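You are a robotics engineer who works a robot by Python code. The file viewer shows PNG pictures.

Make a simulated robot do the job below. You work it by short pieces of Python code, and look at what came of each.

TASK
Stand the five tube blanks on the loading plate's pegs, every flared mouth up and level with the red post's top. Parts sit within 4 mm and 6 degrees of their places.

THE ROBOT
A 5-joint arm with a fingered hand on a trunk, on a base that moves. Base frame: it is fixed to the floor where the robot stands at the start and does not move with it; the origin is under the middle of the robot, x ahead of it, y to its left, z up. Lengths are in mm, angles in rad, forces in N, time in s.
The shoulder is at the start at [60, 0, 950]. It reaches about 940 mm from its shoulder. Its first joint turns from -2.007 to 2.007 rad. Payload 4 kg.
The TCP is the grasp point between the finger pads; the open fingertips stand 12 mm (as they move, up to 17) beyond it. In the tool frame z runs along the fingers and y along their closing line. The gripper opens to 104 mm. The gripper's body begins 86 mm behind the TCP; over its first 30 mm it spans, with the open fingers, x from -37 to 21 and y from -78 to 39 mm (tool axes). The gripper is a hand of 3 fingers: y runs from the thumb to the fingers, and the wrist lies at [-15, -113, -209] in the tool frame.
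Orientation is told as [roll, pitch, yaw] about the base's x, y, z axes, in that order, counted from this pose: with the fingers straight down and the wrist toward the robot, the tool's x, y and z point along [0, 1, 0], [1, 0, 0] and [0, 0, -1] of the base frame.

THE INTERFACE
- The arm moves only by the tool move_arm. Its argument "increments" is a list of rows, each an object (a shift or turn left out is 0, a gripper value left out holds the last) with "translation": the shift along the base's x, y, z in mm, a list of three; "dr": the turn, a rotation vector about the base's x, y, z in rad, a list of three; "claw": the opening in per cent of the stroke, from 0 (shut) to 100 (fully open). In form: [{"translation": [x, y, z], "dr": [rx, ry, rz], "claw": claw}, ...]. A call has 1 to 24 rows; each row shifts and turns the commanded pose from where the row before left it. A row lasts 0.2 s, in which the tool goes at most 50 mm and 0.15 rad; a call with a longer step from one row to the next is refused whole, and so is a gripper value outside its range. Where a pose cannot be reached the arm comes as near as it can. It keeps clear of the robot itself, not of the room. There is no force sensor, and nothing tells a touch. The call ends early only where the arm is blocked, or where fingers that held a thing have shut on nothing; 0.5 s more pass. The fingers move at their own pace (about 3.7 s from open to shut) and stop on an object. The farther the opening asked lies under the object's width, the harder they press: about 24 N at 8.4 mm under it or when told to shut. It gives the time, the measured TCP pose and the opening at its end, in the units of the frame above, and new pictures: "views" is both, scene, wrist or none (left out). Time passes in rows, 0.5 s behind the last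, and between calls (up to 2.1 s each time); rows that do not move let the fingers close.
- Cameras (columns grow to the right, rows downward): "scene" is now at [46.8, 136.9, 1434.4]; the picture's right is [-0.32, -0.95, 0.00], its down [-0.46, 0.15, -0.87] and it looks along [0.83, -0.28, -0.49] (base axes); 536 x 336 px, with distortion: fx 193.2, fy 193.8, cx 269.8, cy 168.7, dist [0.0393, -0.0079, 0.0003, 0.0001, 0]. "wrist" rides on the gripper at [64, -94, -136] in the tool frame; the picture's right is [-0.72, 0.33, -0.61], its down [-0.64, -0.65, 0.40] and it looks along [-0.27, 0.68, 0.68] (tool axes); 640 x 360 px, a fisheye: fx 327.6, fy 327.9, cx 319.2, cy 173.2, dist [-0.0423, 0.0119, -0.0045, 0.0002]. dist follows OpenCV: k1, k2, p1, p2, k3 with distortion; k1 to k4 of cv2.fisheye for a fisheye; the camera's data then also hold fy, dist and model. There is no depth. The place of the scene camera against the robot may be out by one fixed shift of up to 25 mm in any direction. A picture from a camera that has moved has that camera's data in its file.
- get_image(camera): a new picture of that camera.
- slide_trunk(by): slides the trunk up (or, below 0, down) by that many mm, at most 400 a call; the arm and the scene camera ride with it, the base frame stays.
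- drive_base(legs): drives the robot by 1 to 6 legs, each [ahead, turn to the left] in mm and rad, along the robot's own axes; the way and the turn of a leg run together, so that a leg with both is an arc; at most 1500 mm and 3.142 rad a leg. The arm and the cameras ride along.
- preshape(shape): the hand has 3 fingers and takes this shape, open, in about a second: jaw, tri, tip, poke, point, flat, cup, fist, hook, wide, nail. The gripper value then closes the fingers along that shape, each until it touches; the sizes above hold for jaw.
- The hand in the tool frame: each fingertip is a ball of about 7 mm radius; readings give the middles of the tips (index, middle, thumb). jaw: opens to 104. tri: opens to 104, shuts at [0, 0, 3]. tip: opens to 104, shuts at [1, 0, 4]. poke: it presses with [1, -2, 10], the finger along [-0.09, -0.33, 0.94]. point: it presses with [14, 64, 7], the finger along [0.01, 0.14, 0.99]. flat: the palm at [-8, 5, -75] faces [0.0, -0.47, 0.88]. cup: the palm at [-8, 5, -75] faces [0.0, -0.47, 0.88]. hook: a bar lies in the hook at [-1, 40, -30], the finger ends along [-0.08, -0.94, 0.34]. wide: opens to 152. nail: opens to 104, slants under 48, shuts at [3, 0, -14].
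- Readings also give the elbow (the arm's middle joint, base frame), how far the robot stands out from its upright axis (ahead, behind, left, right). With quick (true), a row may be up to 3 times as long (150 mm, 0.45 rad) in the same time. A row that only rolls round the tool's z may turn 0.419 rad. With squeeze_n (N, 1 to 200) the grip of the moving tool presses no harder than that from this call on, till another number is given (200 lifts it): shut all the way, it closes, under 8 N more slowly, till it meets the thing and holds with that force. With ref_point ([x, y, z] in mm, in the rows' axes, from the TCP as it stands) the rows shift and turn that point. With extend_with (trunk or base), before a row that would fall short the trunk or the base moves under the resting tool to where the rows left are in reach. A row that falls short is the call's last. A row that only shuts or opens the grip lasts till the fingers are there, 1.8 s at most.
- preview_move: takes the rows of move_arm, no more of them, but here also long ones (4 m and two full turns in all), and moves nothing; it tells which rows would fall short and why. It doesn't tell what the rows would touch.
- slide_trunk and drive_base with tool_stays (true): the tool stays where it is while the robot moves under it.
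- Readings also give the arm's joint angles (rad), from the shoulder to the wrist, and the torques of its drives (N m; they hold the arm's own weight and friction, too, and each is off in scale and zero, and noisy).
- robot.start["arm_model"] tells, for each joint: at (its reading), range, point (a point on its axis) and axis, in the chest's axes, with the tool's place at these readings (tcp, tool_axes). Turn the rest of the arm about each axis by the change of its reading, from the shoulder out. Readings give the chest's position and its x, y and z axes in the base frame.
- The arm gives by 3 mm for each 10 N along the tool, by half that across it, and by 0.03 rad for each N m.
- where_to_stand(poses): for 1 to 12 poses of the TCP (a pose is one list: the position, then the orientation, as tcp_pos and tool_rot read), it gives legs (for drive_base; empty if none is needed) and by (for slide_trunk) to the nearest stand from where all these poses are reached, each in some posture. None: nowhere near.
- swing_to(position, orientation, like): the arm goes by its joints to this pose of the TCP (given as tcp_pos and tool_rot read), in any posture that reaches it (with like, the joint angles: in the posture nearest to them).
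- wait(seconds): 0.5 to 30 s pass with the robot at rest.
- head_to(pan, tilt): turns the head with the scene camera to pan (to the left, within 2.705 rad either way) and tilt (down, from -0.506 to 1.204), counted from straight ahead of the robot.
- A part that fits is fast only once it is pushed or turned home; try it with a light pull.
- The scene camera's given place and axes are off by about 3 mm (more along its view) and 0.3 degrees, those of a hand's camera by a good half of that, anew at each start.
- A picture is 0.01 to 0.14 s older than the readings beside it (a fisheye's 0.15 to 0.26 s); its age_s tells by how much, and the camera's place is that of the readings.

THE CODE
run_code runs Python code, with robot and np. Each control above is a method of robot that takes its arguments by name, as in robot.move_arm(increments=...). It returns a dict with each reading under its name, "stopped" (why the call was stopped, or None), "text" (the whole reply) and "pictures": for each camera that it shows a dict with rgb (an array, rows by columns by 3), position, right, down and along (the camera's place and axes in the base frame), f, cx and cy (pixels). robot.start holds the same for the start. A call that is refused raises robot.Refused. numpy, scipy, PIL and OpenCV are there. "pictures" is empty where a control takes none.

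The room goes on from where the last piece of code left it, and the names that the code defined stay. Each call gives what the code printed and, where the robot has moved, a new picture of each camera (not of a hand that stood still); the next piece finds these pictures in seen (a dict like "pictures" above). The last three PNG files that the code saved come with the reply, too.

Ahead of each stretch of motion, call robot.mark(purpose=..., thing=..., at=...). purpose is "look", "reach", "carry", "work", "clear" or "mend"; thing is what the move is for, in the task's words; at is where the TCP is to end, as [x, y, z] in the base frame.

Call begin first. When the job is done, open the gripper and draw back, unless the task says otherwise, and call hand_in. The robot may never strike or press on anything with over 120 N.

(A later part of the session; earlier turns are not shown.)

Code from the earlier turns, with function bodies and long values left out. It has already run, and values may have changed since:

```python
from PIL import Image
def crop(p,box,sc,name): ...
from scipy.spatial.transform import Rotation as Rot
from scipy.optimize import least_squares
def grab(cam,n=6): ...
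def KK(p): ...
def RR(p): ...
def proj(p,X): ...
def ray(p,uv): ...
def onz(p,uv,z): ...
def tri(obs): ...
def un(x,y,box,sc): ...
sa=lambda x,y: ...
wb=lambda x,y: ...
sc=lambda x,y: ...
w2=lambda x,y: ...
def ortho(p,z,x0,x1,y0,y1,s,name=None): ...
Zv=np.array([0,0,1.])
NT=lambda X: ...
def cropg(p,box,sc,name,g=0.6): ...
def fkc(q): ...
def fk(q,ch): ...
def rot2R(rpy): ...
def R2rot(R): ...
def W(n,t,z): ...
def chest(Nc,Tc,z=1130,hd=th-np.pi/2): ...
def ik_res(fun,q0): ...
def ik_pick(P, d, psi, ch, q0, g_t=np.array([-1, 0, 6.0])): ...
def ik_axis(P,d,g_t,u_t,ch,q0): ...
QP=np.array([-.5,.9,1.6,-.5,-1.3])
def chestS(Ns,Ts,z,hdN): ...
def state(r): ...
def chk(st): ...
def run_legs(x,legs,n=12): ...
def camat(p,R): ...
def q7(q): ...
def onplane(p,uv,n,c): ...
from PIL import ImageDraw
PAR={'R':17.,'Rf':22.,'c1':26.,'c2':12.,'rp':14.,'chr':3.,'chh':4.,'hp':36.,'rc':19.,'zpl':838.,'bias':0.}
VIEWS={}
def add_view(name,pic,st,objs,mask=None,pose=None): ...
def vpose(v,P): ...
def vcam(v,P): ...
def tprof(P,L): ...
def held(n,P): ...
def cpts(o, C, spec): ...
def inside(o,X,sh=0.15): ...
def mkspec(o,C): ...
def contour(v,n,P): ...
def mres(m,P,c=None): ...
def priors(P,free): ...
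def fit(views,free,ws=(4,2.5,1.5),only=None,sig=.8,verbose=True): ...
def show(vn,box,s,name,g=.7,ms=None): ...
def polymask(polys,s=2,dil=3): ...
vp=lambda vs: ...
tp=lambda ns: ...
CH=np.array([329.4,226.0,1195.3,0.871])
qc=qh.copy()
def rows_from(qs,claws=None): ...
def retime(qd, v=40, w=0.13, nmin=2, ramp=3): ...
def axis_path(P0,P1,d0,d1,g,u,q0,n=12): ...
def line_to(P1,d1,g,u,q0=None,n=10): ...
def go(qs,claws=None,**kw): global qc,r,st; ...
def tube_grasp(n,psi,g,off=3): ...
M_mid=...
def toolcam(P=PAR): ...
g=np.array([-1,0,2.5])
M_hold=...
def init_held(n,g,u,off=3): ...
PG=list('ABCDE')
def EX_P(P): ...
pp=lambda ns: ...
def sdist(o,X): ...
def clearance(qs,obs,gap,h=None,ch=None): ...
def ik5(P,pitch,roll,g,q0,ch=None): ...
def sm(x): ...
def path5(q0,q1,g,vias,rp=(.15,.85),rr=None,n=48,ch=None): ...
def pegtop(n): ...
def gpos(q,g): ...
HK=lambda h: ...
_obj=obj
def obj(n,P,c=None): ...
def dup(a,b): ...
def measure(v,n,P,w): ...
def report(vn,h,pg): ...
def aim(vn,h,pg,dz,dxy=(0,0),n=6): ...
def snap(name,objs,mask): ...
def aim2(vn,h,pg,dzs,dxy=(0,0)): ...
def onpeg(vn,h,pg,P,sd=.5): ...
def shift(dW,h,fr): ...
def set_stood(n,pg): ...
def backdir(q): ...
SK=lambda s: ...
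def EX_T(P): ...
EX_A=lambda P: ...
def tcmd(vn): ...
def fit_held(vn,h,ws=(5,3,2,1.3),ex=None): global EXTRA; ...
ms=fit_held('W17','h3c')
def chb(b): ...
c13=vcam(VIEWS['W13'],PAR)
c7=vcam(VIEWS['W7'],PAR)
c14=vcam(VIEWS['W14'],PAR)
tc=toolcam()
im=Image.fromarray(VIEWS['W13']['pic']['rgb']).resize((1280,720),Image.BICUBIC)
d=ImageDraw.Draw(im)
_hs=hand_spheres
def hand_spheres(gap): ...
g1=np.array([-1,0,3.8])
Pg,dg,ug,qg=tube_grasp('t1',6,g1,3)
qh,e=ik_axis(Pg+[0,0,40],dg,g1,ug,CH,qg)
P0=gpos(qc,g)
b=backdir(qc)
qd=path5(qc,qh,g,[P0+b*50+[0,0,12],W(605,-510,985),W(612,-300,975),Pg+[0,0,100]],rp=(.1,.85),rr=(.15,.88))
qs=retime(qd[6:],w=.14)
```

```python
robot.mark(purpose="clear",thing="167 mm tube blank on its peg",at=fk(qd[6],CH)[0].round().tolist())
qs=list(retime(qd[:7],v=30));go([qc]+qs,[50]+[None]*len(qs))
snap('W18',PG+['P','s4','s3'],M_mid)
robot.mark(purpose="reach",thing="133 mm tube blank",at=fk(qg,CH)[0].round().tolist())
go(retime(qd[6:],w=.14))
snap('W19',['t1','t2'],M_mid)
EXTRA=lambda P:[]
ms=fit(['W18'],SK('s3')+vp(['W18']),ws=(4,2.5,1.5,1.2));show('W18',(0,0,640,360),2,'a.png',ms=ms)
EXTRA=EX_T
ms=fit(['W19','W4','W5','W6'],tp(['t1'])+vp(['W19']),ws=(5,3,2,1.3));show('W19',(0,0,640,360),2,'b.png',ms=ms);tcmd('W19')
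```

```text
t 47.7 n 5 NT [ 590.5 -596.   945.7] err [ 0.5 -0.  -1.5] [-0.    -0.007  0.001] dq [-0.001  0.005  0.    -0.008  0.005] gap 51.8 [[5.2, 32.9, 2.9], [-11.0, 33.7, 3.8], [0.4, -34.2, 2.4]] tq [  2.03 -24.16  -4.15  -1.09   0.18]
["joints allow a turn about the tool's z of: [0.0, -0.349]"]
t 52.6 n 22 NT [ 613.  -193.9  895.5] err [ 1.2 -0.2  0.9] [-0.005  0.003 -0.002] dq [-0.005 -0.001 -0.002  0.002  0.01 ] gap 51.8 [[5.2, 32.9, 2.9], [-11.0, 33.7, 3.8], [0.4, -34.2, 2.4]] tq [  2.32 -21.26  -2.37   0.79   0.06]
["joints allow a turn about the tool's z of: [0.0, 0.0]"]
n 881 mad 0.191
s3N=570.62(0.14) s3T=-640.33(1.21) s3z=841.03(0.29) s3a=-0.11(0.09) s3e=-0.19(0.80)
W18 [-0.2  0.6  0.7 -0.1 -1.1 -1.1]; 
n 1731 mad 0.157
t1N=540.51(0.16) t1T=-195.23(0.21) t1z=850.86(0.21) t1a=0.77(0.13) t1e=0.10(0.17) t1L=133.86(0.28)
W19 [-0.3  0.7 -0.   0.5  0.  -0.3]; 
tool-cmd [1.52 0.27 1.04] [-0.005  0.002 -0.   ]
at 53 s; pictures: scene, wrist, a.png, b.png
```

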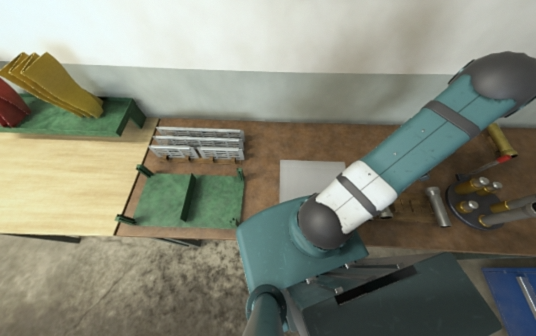

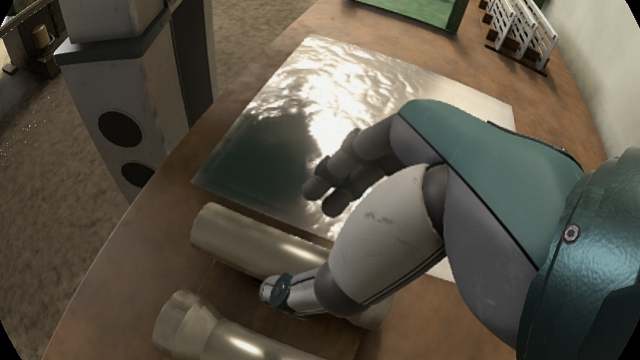

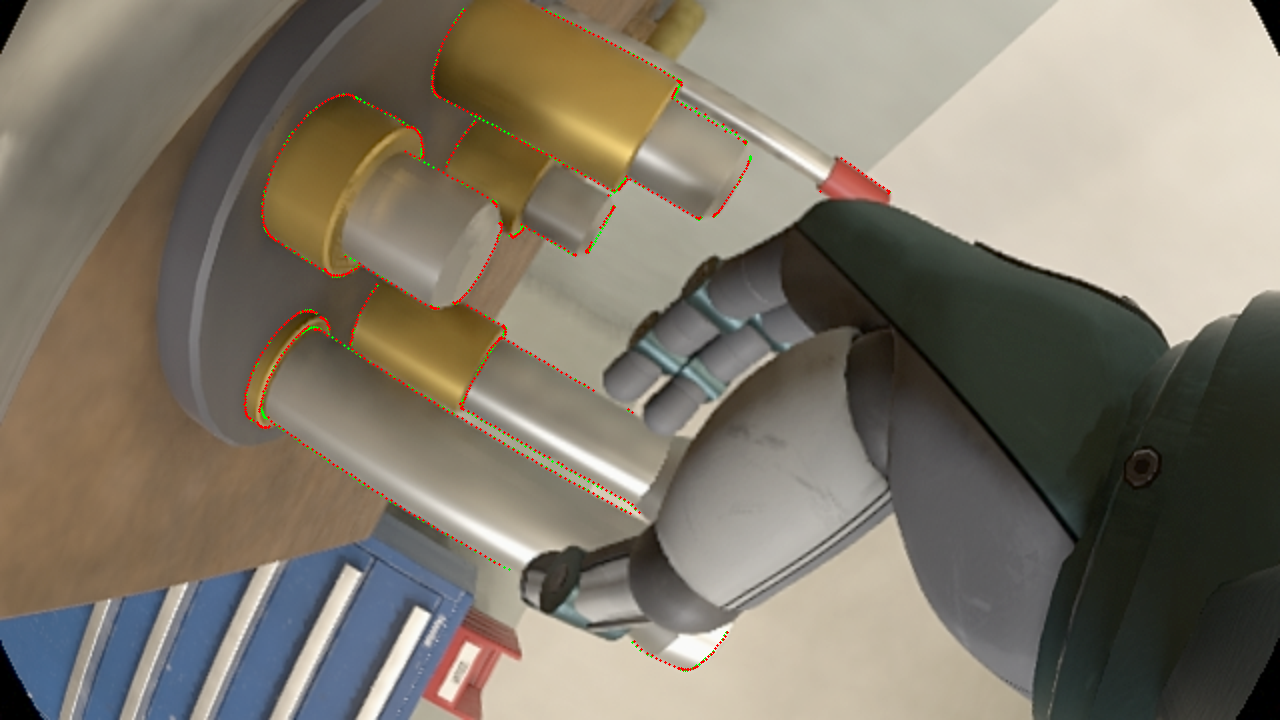

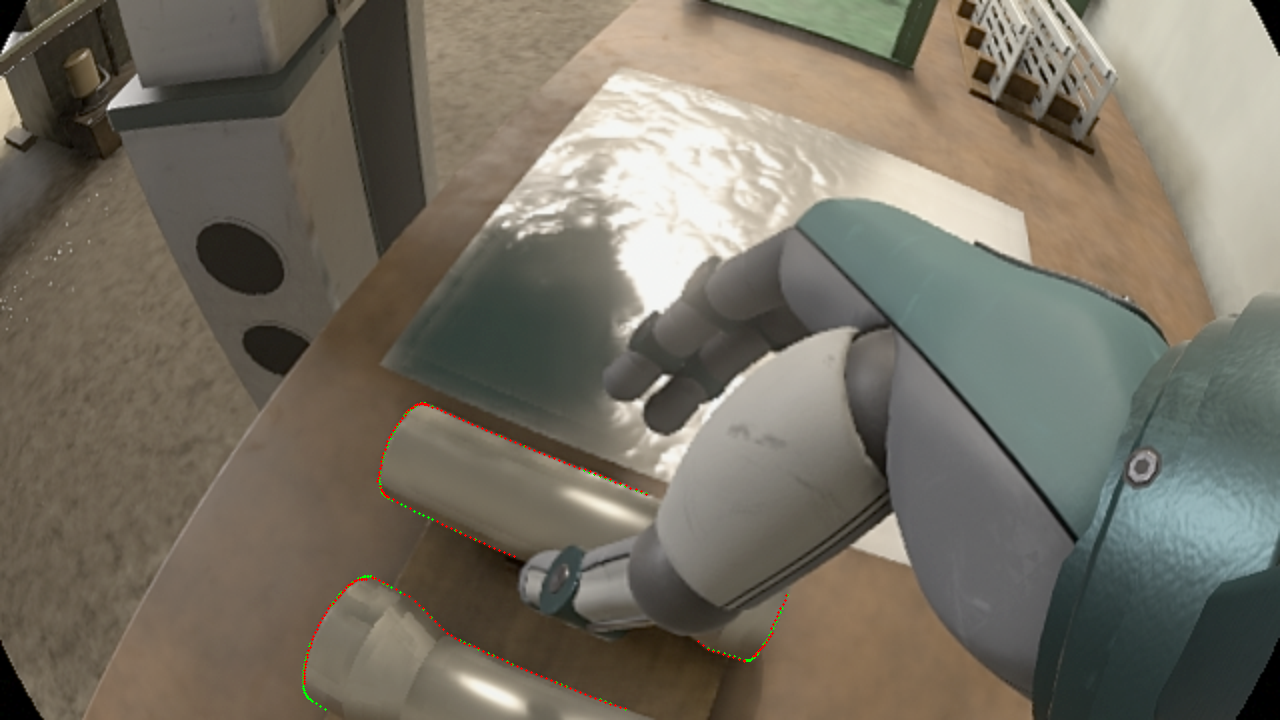

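```python
Pg,dg,ug,qg=tube_grasp('t1',6,g1,1);init_held('t1',g1,ug,1)
qd=[qc]+line_to(Pg+W(-.8,0,.5),dg,g1,ug)
qs=list(retime(qd,v=20))
go(qs+[qs[-1]],[None]*len(qs)+[0])
snap('W20',['t2','h1'],M_hold)
ms=fit_held('W20','h1');show('W20',(60,0,460,360),3,'b.png',ms=ms)
```

```text
t 55.3 n 5 NT [ 610.4 -195.2  856.4] err [ 1.7 -1.3  1.2] [-0.004  0.001 -0.004] dq [ 0.    -0.001 -0.001  0.     0.005] gap 29.1 [[6.0, 22.1, 4.1], [-11.1, 23.6, 4.0], [-1.0, -22.3, 3.2]] tq [  1.64 -22.46  -3.38   0.24   0.14]
["joints allow a turn about the tool's z of: [0.0, 0.0]"]
n 276 mad 0.148
h1phi=30.56(0.69) h1yw=-1.13(0.37) h1y=0.91(0.13) h1v=4.39(0.31) h1s=68.54(0.22)
W20 [-1.5 -0.3  0.8 -0.4  1.   0.1];
at 55 s; pictures: scene, wrist, b.png
```

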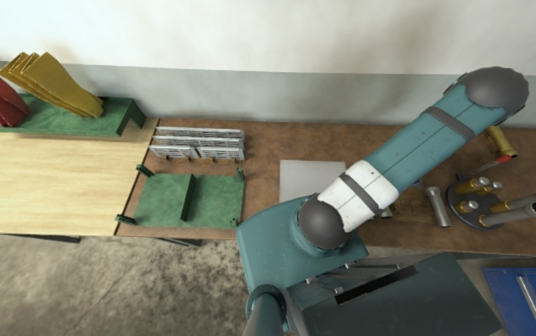

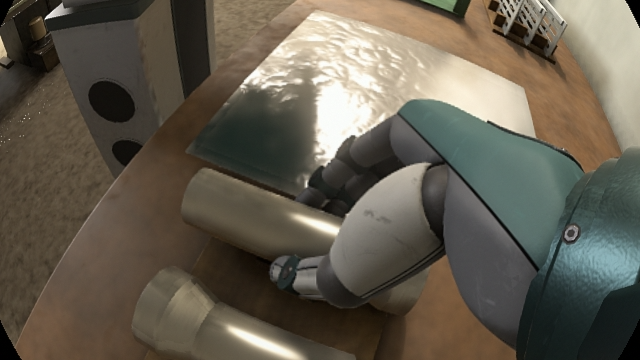

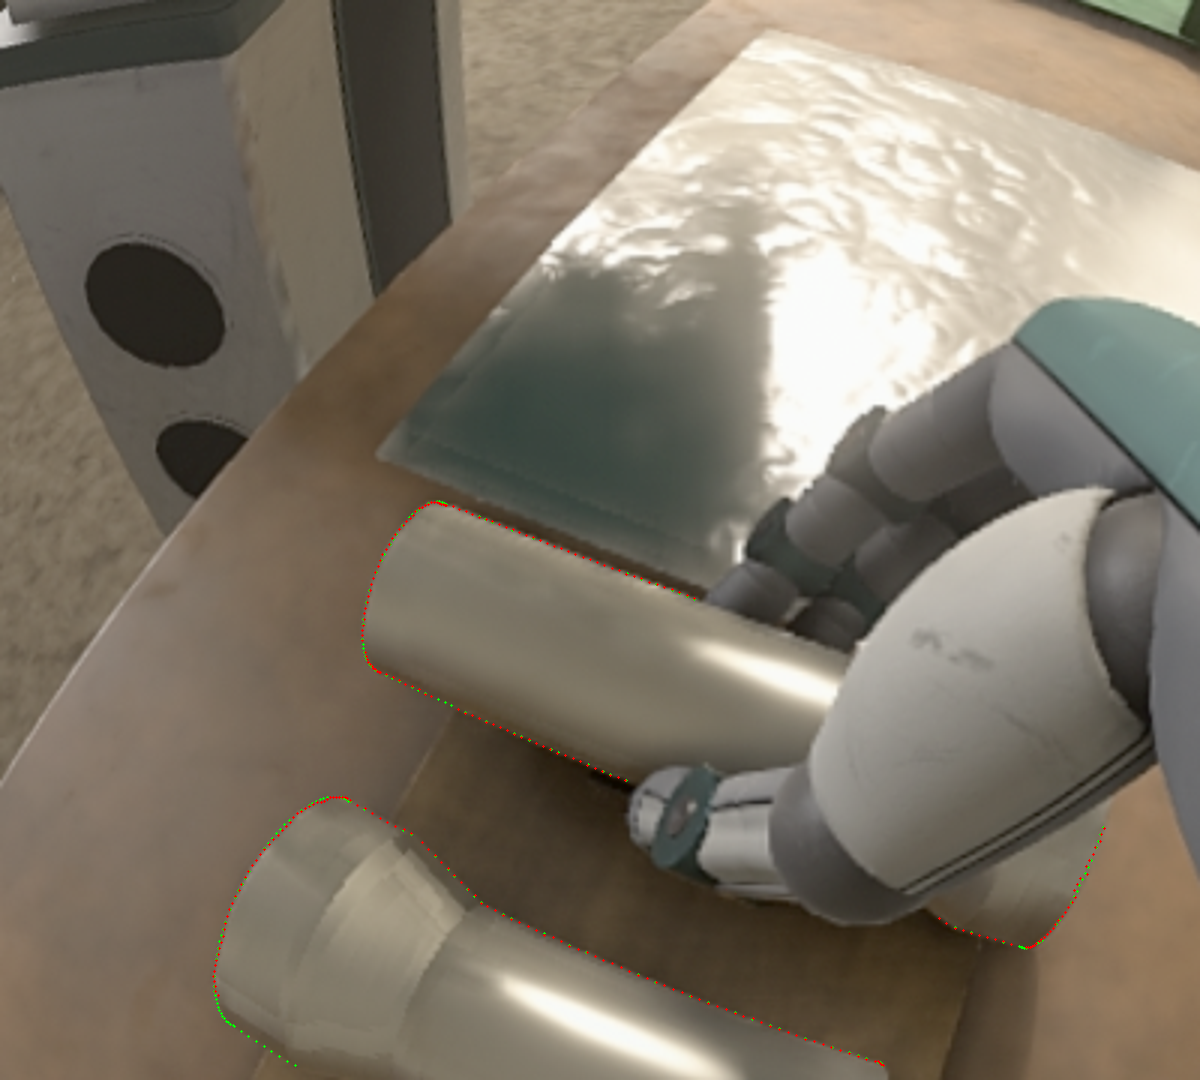

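```python
dup('h1','h1b');PAR['h1bphi']+=2.5
e_t,u_t=held('h1b',PAR);BK=390
q2,e=ik_axis(pegtop('B')+[0,0,-32],-Zv,e_t,u_t,chb(BK),QP+[1.6,0,0,0,0]);print(q2,e);clearance([q2],['t5','A','E','P','s4','s3'],29,'h1b',chb(BK))
qm,e=ik_axis(W(530,-510,975),-Zv,e_t,u_t,chb(BK),q2);print(qm,e)
P0,P1=gpos(qc,g),gpos(qm,g);print(NT(P0),NT(P1))
qd=path5(qc,qm,g,[P0+[0,0,80],P0*.7+P1*.3+[0,0,115]],rp=(.1,1))
qs=retime(qd,w=.14);clearance(qd,['t2','t5','s4','s3']+PG+['P'],29,'h1b');print(len(qs),np.array(qd).min(0),np.array(qd).max(0),robot.preview_move(increments=rows_from(qs[:24]))['text'])
for b in range(0,421,60): clearance([qm],['t2','t5','s4','s3']+PG+['P'],29,'h1b',chb(b))
```

```text
[ 1.122  1.315  0.886 -0.192 -1.181] 6.965772454837444e-13
1 clear: hand-P 10@0, hand-A 23@0, hand-s3 26@0, hand-s4 28@0, tube-s4 34@0, tube-A 40@0, tube-P 42@0, tube-bench 48@0, hand-E 62@0
[ 1.101  0.556  2.099 -0.647 -1.181] 4.773563636673919e-13
[ 608.289 -194.186  852.594] [ 892.028 -366.022 1042.997]
49 clear: tube-bench 4@0, hand-bench 10@0, hand-t2 14@0, tube-t2 28@0, hand-t5 186@0, tube-t5 187@39, hand-A 259@0, tube-A 270@45, hand-E 274@0
21 [ 1.101  0.181  1.867 -0.712 -2.284] [ 1.279  0.949  2.537  1.112 -1.181] every row is in reach
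fingertips at the last pose, as now bent (base frame): [[975.0, 118.0, 1036.0], [981.0, 111.0, 1050.0], [940.0, 91.0, 1041.0]]
1 clear: tube-bench 149@0, hand-bench 203@0, hand-t2 207@0, tube-t5 234@0, hand-t5 258@0, tube-t2 261@0, tube-A 275@0, tube-P 278@0, hand-P 278@0
1 clear: tube-bench 149@0, hand-t2 180@0, tube-t5 182@0, hand-bench 203@0, hand-t5 215@0, tube-A 225@0, tube-t2 225@0, tube-P 236@0, hand-P 240@0
1 clear: tube-t5 137@0, tube-bench 149@0, hand-t2 169@0, tube-A 180@0, hand-t5 181@0, tube-t2 200@0, tube-P 202@0, hand-A 203@0, hand-bench 203@0
1 clear: tube-t5 106@0, tube-A 142@0, tube-bench 149@0, hand-t5 162@0, hand-t2 168@0, tube-E 171@0, hand-A 176@0, tube-P 181@0, tube-t2 189@0
1 clear: tube-t5 100@0, tube-A 120@0, tube-E 133@0, tube-bench 149@0, hand-t5 156@0, hand-A 162@0, hand-t2 167@0, tube-s3 169@0, hand-s3 171@0
1 clear: tube-t5 105@0, tube-E 110@0, tube-A 120@0, tube-s3 128@0, hand-s3 136@0, tube-bench 149@0, hand-A 155@0, hand-t5 158@0, hand-E 168@0
1 clear: tube-s3 101@0, tube-t5 106@0, tube-E 109@0, hand-s3 116@0, tube-A 141@0, tube-bench 149@0, tube-D 152@0, hand-E 160@0, hand-t5 161@0
1 clear: tube-s3 96@0, hand-s3 104@0, tube-t5 112@0, tube-E 130@0, tube-D 149@0, tube-bench 149@0, hand-t5 165@0, hand-E 171@0, tube-A 178@0
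at 55 s; pictures: scene, wrist
```

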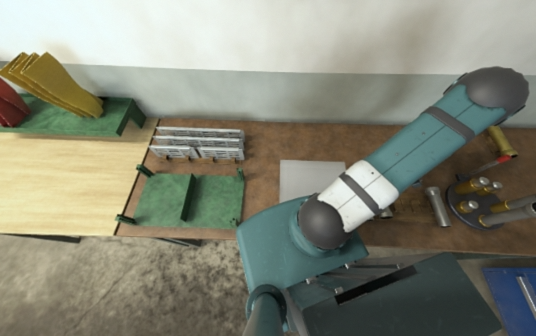

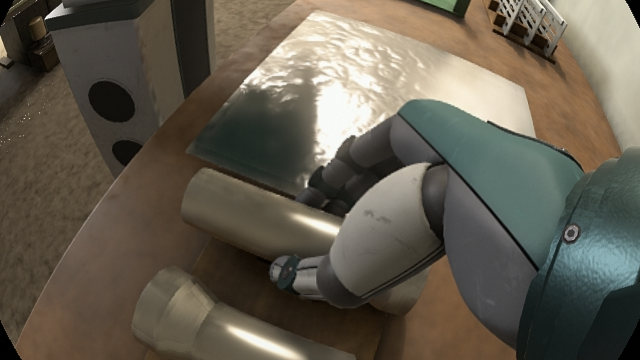

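```python
qd=path5(qc,qm,g,[P0+[0,0,70],P0*.75+P1*.25+[0,0,70],P0*.2+P1*.8+[0,0,15]],rp=(.1,1))
qs=retime(qd,w=.14,ramp=4);clearance(qd[6:],['t2','t5','s4','s3']+PG+['P'],29,'h1b');print(len(qs),np.array(qd).min(0),np.array(qd).max(0))
robot.mark(purpose="carry",thing="133 mm tube blank onto the middle-height peg beside the red post",at=fk(q2,chb(BK))[0].round().tolist())
go(qs)
snap('W21',['h1b','s3','s4']+PG+['P'],M_hold)
ms=fit_held('W21','h1b',ws=(8,5,3,2,1.3));show('W21',(0,0,640,360),2,'b.png',ms=ms)
```

```text
43 clear: tube-t2 37@0, hand-t2 40@0, tube-bench 50@0, hand-bench 56@0, tube-t5 174@28, hand-t5 212@27, tube-A 265@34, hand-A 276@0, tube-P 278@42
20 [ 1.101  0.341  1.867 -0.671 -2.284] [ 1.279  0.949  2.312  1.135 -1.181]
t 59.8 n 20 NT [ 891.3 -364.  1042.4] err [-0.4 -0.6 -1.1] [ 0.005  0.001 -0.002] dq [-0.     0.001  0.001  0.001  0.006] gap 27.0 [[5.4, 20.3, 4.3], [-10.1, 22.2, 4.2], [-1.3, -21.8, 2.9]] tq [  1.45 -21.6   -5.88  -1.43   0.13]
["joints allow a turn about the tool's z of: [0.0, 0.0]"]
n 164 mad 0.179
h1bphi=33.51(0.60) h1byw=-0.34(0.30) h1by=0.30(0.16) h1bv=5.14(0.36) h1bs=68.65(0.18)
W21 [ 0.  0. -0. -0. -0. -0.];
at 60 s; pictures: scene, wrist, b.png
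```

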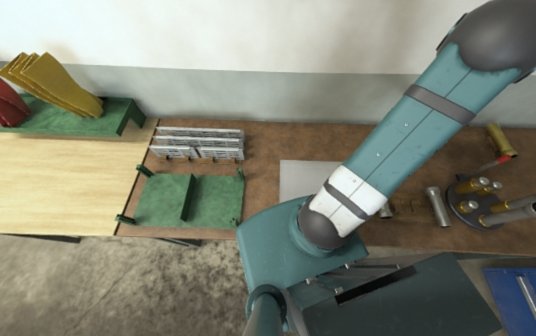

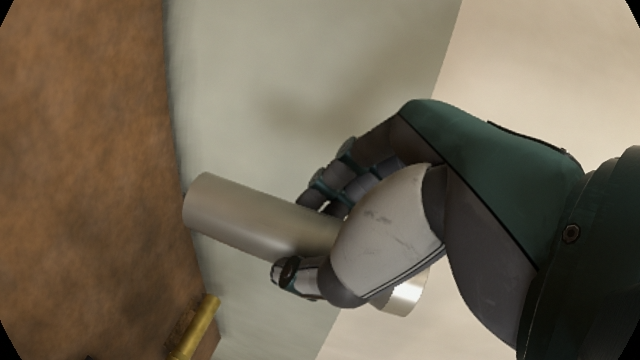

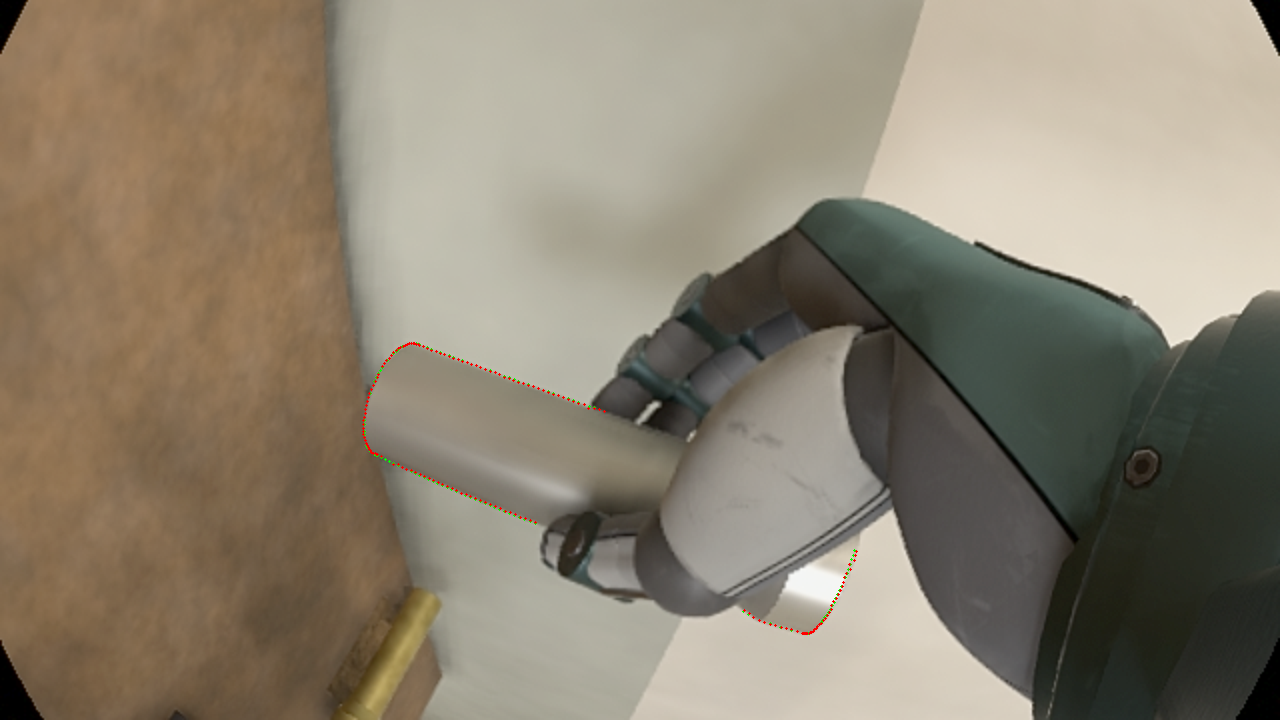

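```python
CH1=CH.copy()
r=robot.drive_base(legs=[[-390.,0.]]);print(r['text']);st=state(r)
dup('h1b','h1c');snap('W22',['h1c','s3','s4','t5']+PG+['P'],M_hold)
ms=fit_held('W22','h1c',ws=(6,4,2,1.3));show('W22',(0,0,640,360),2,'b.png',ms=ms)
def new_CH(vn):
    xy=r['robot x, y, heading'];a=np.array([xy[0],xy[1],st['ch'][2],xy[2]]);b=st['ch'];m=(a+b)/2
    p,R=vpose(VIEWS[vn],PAR)
    def f(c):
        pq,Rq,_=fk(st['q'],c);return np.r_[(c-m)/[.7,.7,.7,.002],(pq-p)/1.,Rot.from_matrix(R@Rq.T).as_rotvec()/.002]
    c=least_squares(f,m,x_scale=[1,1,1,.001]).x;print(a,b,c,st['q']-qc);return c
CH=new_CH('W22');tcmd('W22')
```

```text
clock: 62.3
tcp_pos: [702.7, -194.5, 1042.9]
tool_rot: [-0.991, -0.022, 0.605]
finger_gap: 27.0
shape: jaw
fingertips: [[5.4, 20.3, 4.3], [-10.1, 22.2, 4.2], [-1.7, -23.1, 2.6]]
joint angles: [1.1, 0.557, 0.0, 2.1, 0.0, -0.648, -1.175]
joint torques: [2.57, -21.77, 0.95, -5.51, 0.12, -1.36, 0.06]
elbow: [316.1, -78.4, 1463.9]
trunk travel left (down, up): [-709.0, 281.0]
robot x, y, heading: [73.8, -80.4, 0.877]
stands out: [378.0, 286.0, 326.0, 583.0]
chest position: [76.0, -79.5, 1194.9]
chest axes: [[0.6394, 0.7689, -0.001], [-0.7689, 0.6394, 0.0002], [0.0008, 0.0006, 1.0]]
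head pan, tilt: [-0.325, 1.1]
n 856 mad 0.143
h1cphi=33.40(0.64) h1cyw=-0.43(0.32) h1cy=0.19(0.15) h1cv=4.87(0.37) h1cs=68.56(0.18)
W22 [-1.1  0.   0.5  0.4 -0.5 -1.2]; 
[  73.8    -80.4   1194.9      0.877] [  76.     -79.5   1194.9      0.877] [  74.708  -79.714 1195.15     0.876] [-0.001  0.001  0.001 -0.001  0.006]
tool-cmd [ 0.21  1.63 -0.36] [ 0.004 -0.001 -0.003]
at 62 s; pictures: scene, wrist, b.png
```

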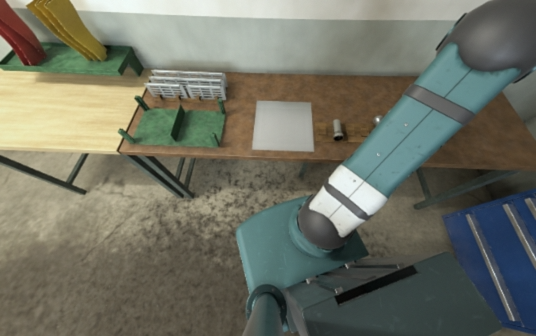

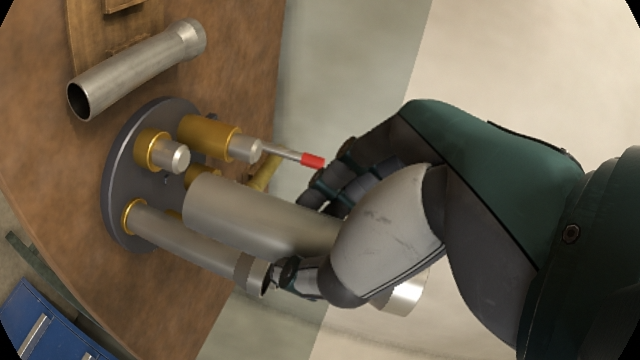

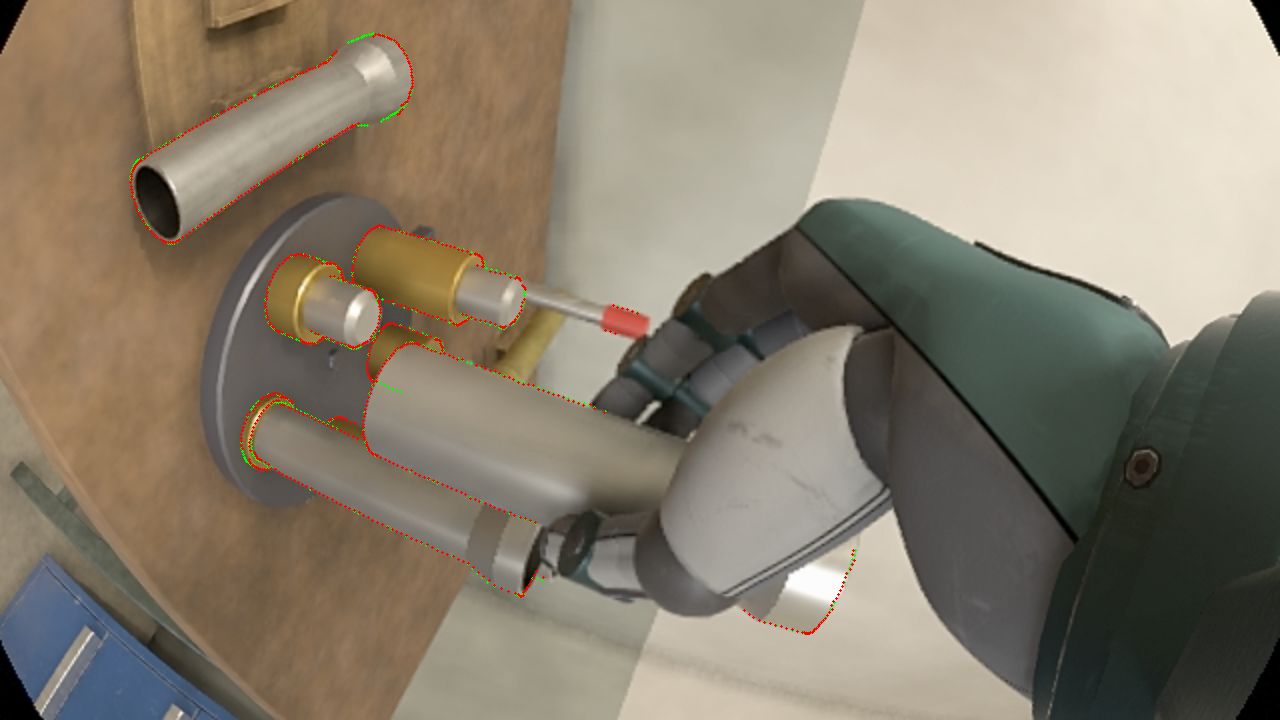

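```python
e_t,u_t=held('h1c',PAR)
q1,e=ik_axis(pegtop('B')+[0,0,35],-Zv,e_t,u_t,CH,q2);print(q1,e)
P0,P1=gpos(qc,g),gpos(q1,g);print(NT(P0),NT(P1))
qd=path5(qc,q1,g,[W(672,-660,1048)],rp=(0,1))
qs=retime(qd,v=35);clearance(qd,['t2','t5','s4','s3']+PG+['P'],29,'h1c');print(len(qs),robot.preview_move(increments=rows_from(qs[:24]))['text'])
```

```text
[ 1.117  1.18   0.942 -0.101 -1.187] 1.7354241195469738e-13
[ 524.542 -510.455 1042.847] [ 693.876 -677.997 1008.623]
49 clear: hand-P 13@48, tube-s3 17@16, hand-s4 25@48, hand-s3 28@21, tube-s4 31@32, tube-B 36@48, tube-A 37@31, tube-P 47@48, tube-C 51@48
10 every row is in reach
fingertips at the last pose, as now bent (base frame): [[949.0, -250.0, 1002.0], [954.0, -257.0, 1016.0], [913.0, -277.0, 1007.0]]
at 62 s; pictures: scene, wrist
```

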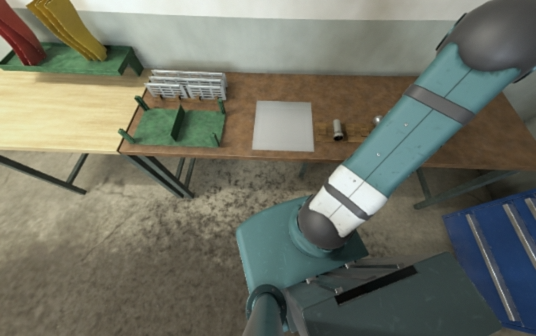

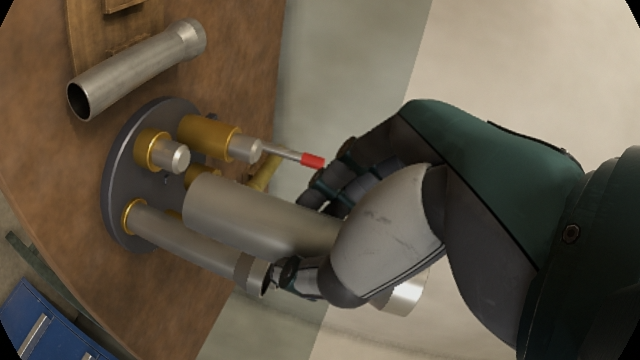

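```python
qd=path5(qc,q1,g,[W(612,-572,1055),W(686,-670,1048)],rp=(0,1))
qs=retime(qd,v=32);clearance(qd,['t2','t5','s4','s3']+PG+['P'],29,'h1c')
d3=min(np.linalg.norm((gpos(q,g)-pegtop('D'))[:2]) for q in qd)-41.6;print(d3);assert d3>25
go(qs)
dup('h1c','h1d');snap('W23',['h1d','s3','s4']+PG+['P'],M_hold)
ms=fit_held('W23','h1d',ws=(6,4,2,1.3));show('W23',(0,0,640,360),2,'b.png',ms=ms);report('W23','h1d','B');
```

```text
49 clear: hand-P 13@48, hand-s4 25@48, tube-s3 30@16, tube-s4 35@37, tube-B 36@48, hand-s3 45@20, tube-A 46@35, tube-P 47@48, tube-C 51@48
30.928524012942965
t 65.0 n 11 NT [ 693.7 -674.2 1009.2] err [0.  1.2 0. ] [ 0.005  0.001 -0.001] dq [-0.    -0.    -0.001  0.003  0.005] gap 26.9 [[5.9, 21.1, 4.1], [-10.1, 22.2, 4.2], [-1.7, -23.1, 2.6]] tq [  1.58 -32.96  -8.36  -1.52   0.09]
["joints allow a turn about the tool's z of: [0.0, 0.0]"]
n 1092 mad 0.185
h1dphi=34.00(0.68) h1dyw=-1.25(0.34) h1dy=0.30(0.16) h1dv=4.87(0.37) h1ds=68.87(0.18)
W23 [-0.1  0.6  0.3  0.8 -0.7  0.3]; 
end-peg [-0.23  0.86 35.32] tilt deg [0.74 0.39] tool-cmd [0.55 1.33 0.59] [ 0.004  0.002 -0.   ]
at 65 s; pictures: scene, wrist, b.png
```

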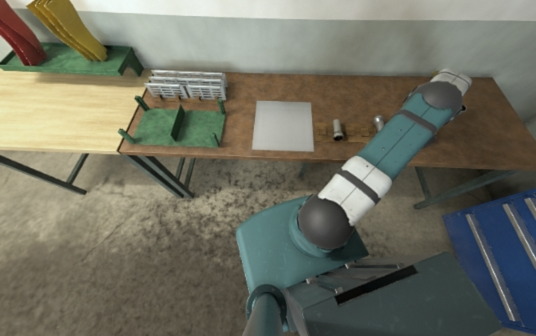

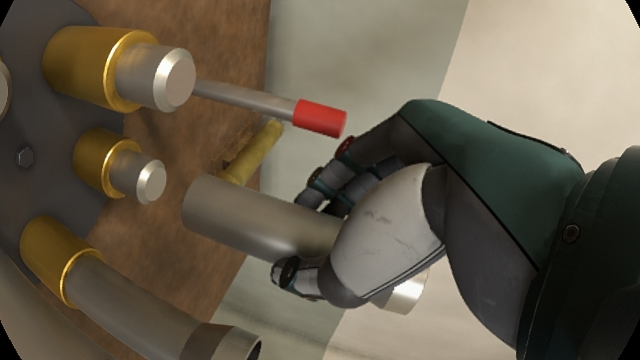

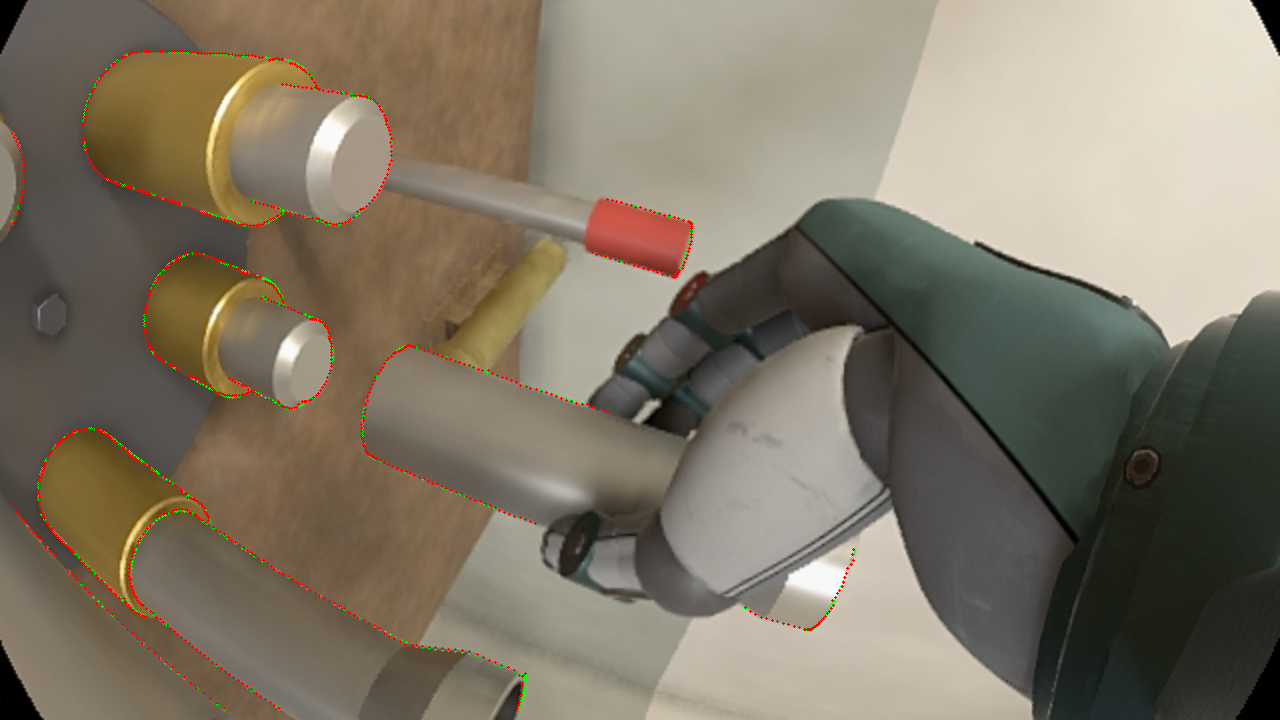

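```python
tc=toolcam()
p,R=vpose(VIEWS['W23'],PAR)
for dz in (0,20,40,67): print(dz,R.T@(pegtop('P')+[0,0,dz]-p))
cropg(VIEWS['W16']['pic'],(290,110,420,230),8,'a.png',.6)
cropg(VIEWS['W12']['pic'],(290,110,420,230),8,'b.png',.7)
cropg(VIEWS['W3']['pic'],(290,100,420,220),8,'c.png',.6)
```

```text
0 [ 18.506  65.128 -22.128]
20 [  1.862  65.293 -33.217]
40 [-14.781  65.457 -44.305]
67 [-37.25   65.679 -59.275]
at 65 s; pictures: a.png, b.png, c.png
```

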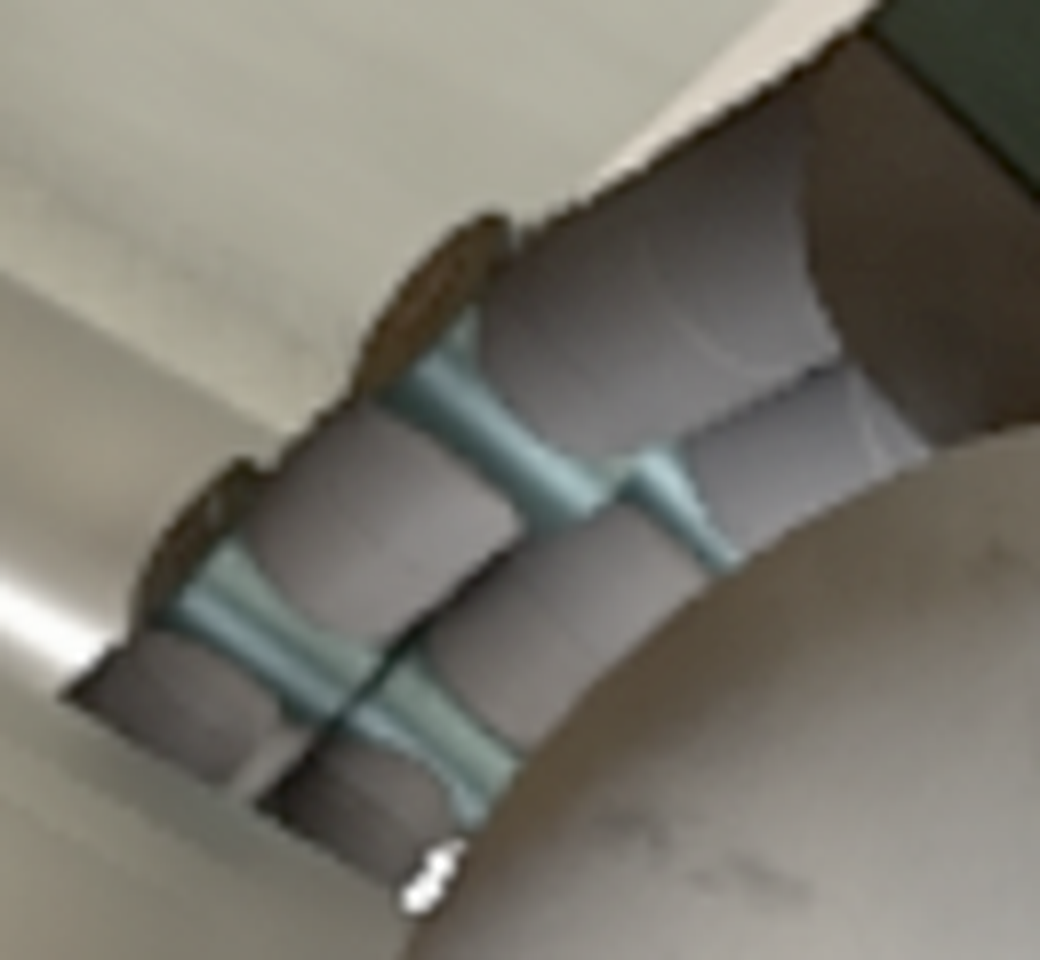

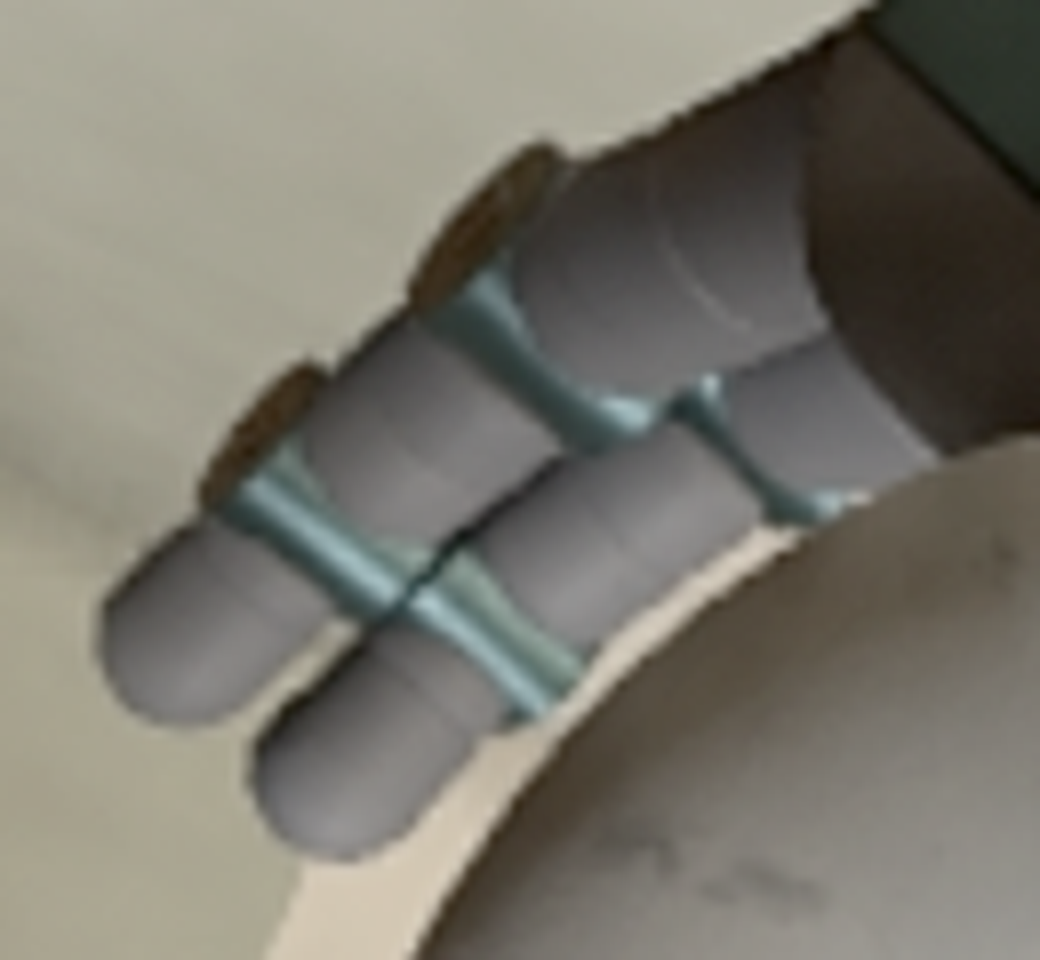

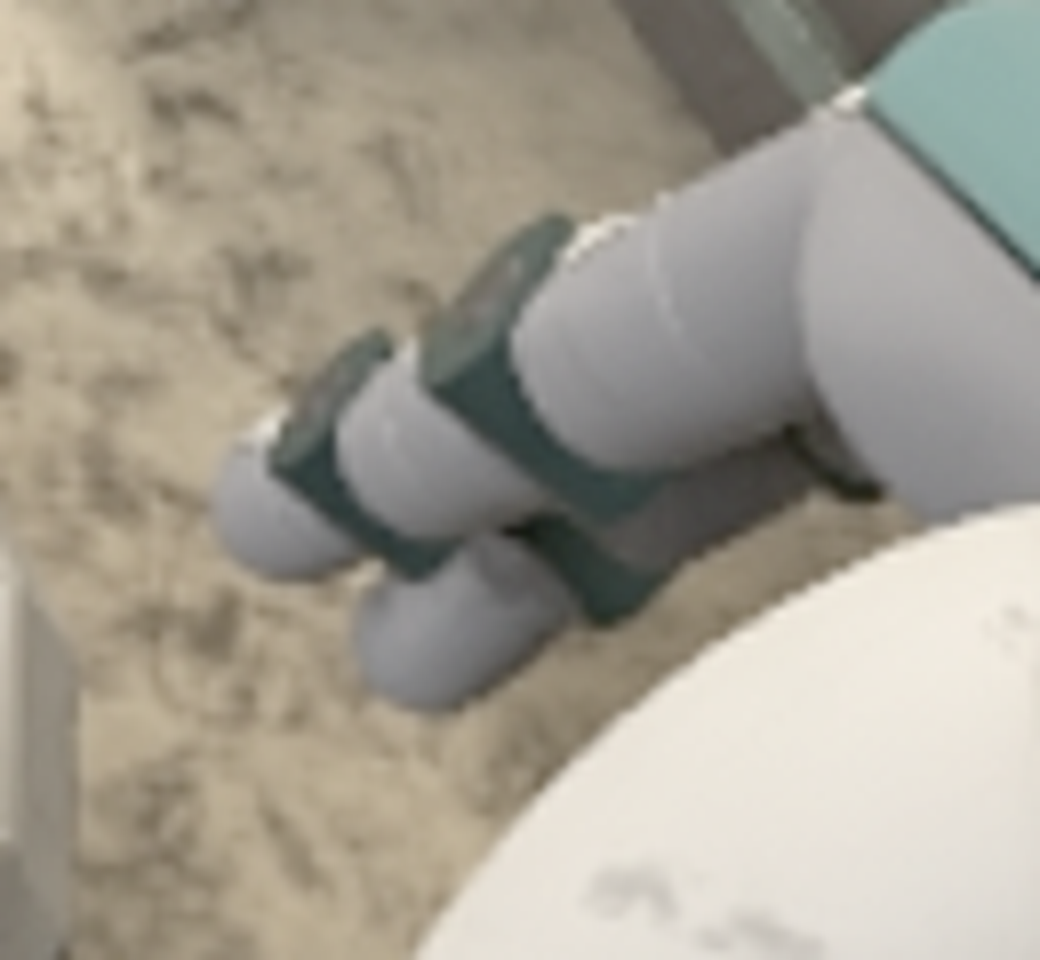

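```python
obs={'27':((290,110),[(570,520),(740,590),(330,710),(495,810)],[(432,300),(198,535)]),'52':((290,110),[(615,440),(810,520),(395,605),(550,705)],[(482,225),(262,435)]),'104':((290,100),[(620,510),(860,490),(420,575),(615,620)],[(493,300),(328,400)])}
for k,(bx,qq,dd) in obs.items():
    print(k,[onplane(tc,un(*q,bx,8),[1,0,0],x).round(1).tolist() for q,x in zip(qq,(-1,-21,-2,-19))],'disks',[onplane(tc,un(*q,bx,8),[1,0,0],x).round(1).tolist() for q,x in zip(dd,(17,14))])
```

```text
27 [[-1.0, 32.4, -30.9], [-21.0, 47.5, -24.9], [-2.0, 27.3, -6.9], [-19.0, 32.0, -5.4]] disks [[17.0, 33.9, -35.2], [14.0, 29.6, -9.0]]
52 [[-1.0, 39.5, -33.0], [-21.0, 51.8, -31.1], [-2.0, 36.7, -10.0], [-19.0, 42.1, -7.9]] disks [[17.0, 40.4, -37.6], [14.0, 39.1, -11.4]]
104 [[-1.0, 40.5, -33.2], [-21.0, 63.1, -33.9], [-2.0, 51.2, -6.7], [-19.0, 60.7, -9.2]] disks [[17.0, 40.0, -38.8], [14.0, 51.7, -13.0]]
at 65 s; pictures: none, as the robot has not moved
```

```python
def hand_spheres(gap):
    y=gap/2+7.5;S=[];I=lambda *v:float(np.interp(gap,[27,52,104],v))
    def chain(pts):
        for a,b in zip(pts,pts[1:]):
            for f in np.linspace(0,1,6): S.append(np.array(a)*(1-f)+np.array(b)*f)
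    chain([(6,y,4,7.2),(6,I(29.6,39,52),I(-9,-11.4,-13),8),(8,I(34,40.4,41),I(-35,-37.6,-39),9.5),(10,28,-70,12)])
    chain([(-11,y,4,7.5),(-11,I(34,44,62),I(-8,-10,-14),8.5),(-12,I(48.5,52.7,64),I(-29.5,-35,-39),10),(-12,32,-72,12)])
    chain([(0,-y-1,2.5,9),(0,-26-.47*y,-17,10),(-1,-38,-45,14),(-3,-35,-70,19),(-8,-35,-100,26)])
    chain([(-2,15,-82,24),(-8,-25,-110,30),(-12,-50,-125,36),(-15,-71,-153,44),(-15,-113,-209,58)])
    chain([(66,-101,-143,26),(20,-90,-165,20)])
    return np.r_[S,[[6,-28,-64,17],[6,-27,-82,18]]]
def obj(n,P,c=None):
    o=_obj(n,P,c)
    if n=='P': o[2][2:,1]=6.2
    return o[:4]+([0,3],) if n[0]=='h' else o
cropg(VIEWS['W22']['pic'],(55,70,105,130),16,'a.png',.7)
e_t,u_t=held('h1d',PAR);OB=['A','E','P','s4','s3']
for az in (180,200,220):
  for tl,dz in [(0,-5),(4,0),(3.5,-12),(2.5,-20),(1.8,-31)]:
    d=Zv+np.radians(tl)*W(np.cos(np.radians(az)),np.sin(np.radians(az)),0);d/=np.linalg.norm(d)
    q,e=ik_axis(pegtop('B')+[0,0,dz],-d,e_t,u_t,CH,qc);print(az,tl,dz,end=' ');clearance([q],OB,27)
```

```text
180 0 -5 1 clear: hand-P 3@0, hand-s4 28@0, hand-s3 39@0, hand-A 47@0, hand-E 88@0, hand-bench 130@0
180 4 0 1 clear: hand-P 9@0, hand-s4 25@0, hand-s3 36@0, hand-A 52@0, hand-E 87@0, hand-bench 136@0
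180 3.5 -12 1 clear: hand-P 8@0, hand-s4 27@0, hand-s3 30@0, hand-A 41@0, hand-E 77@0, hand-bench 124@0
180 2.5 -20 1 clear: hand-P 6@0, hand-s3 27@0, hand-s4 28@0, hand-A 34@0, hand-E 71@0, hand-bench 115@0
180 1.8 -31 1 clear: hand-P 6@0, hand-A 24@0, hand-s3 24@0, hand-s4 28@0, hand-E 63@0, hand-bench 104@0
200 0 -5 1 clear: hand-P 3@0, hand-s4 28@0, hand-s3 39@0, hand-A 47@0, hand-E 88@0, hand-bench 130@0
200 4 0 1 clear: hand-P 10@0, hand-s4 24@0, hand-s3 36@0, hand-A 54@0, hand-E 90@0, hand-bench 136@0
200 3.5 -12 1 clear: hand-P 8@0, hand-s4 27@0, hand-s3 30@0, hand-A 42@0, hand-E 79@0, hand-bench 124@0
200 2.5 -20 1 clear: hand-P 7@0, hand-s3 27@0, hand-s4 28@0, hand-A 35@0, hand-E 73@0, hand-bench 115@0
200 1.8 -31 1 clear: hand-P 6@0, hand-s3 24@0, hand-A 25@0, hand-s4 28@0, hand-E 64@0, hand-bench 104@0
220 0 -5 1 clear: hand-P 3@0, hand-s4 28@0, hand-s3 39@0, hand-A 47@0, hand-E 88@0, hand-bench 130@0
220 4 0 1 clear: hand-P 9@0, hand-s4 23@0, hand-s3 38@0, hand-A 55@0, hand-E 93@0, hand-bench 136@0
220 3.5 -12 1 clear: hand-P 8@0, hand-s4 26@0, hand-s3 31@0, hand-A 44@0, hand-E 82@0, hand-bench 124@0
220 2.5 -20 1 clear: hand-P 7@0, hand-s4 27@0, hand-s3 28@0, hand-A 36@0, hand-E 75@0, hand-bench 115@0
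220 1.8 -31 1 clear: hand-P 6@0, hand-s3 24@0, hand-A 26@0, hand-s4 28@0, hand-E 65@0, hand-bench 104@0
at 65 s; pictures: a.png
```

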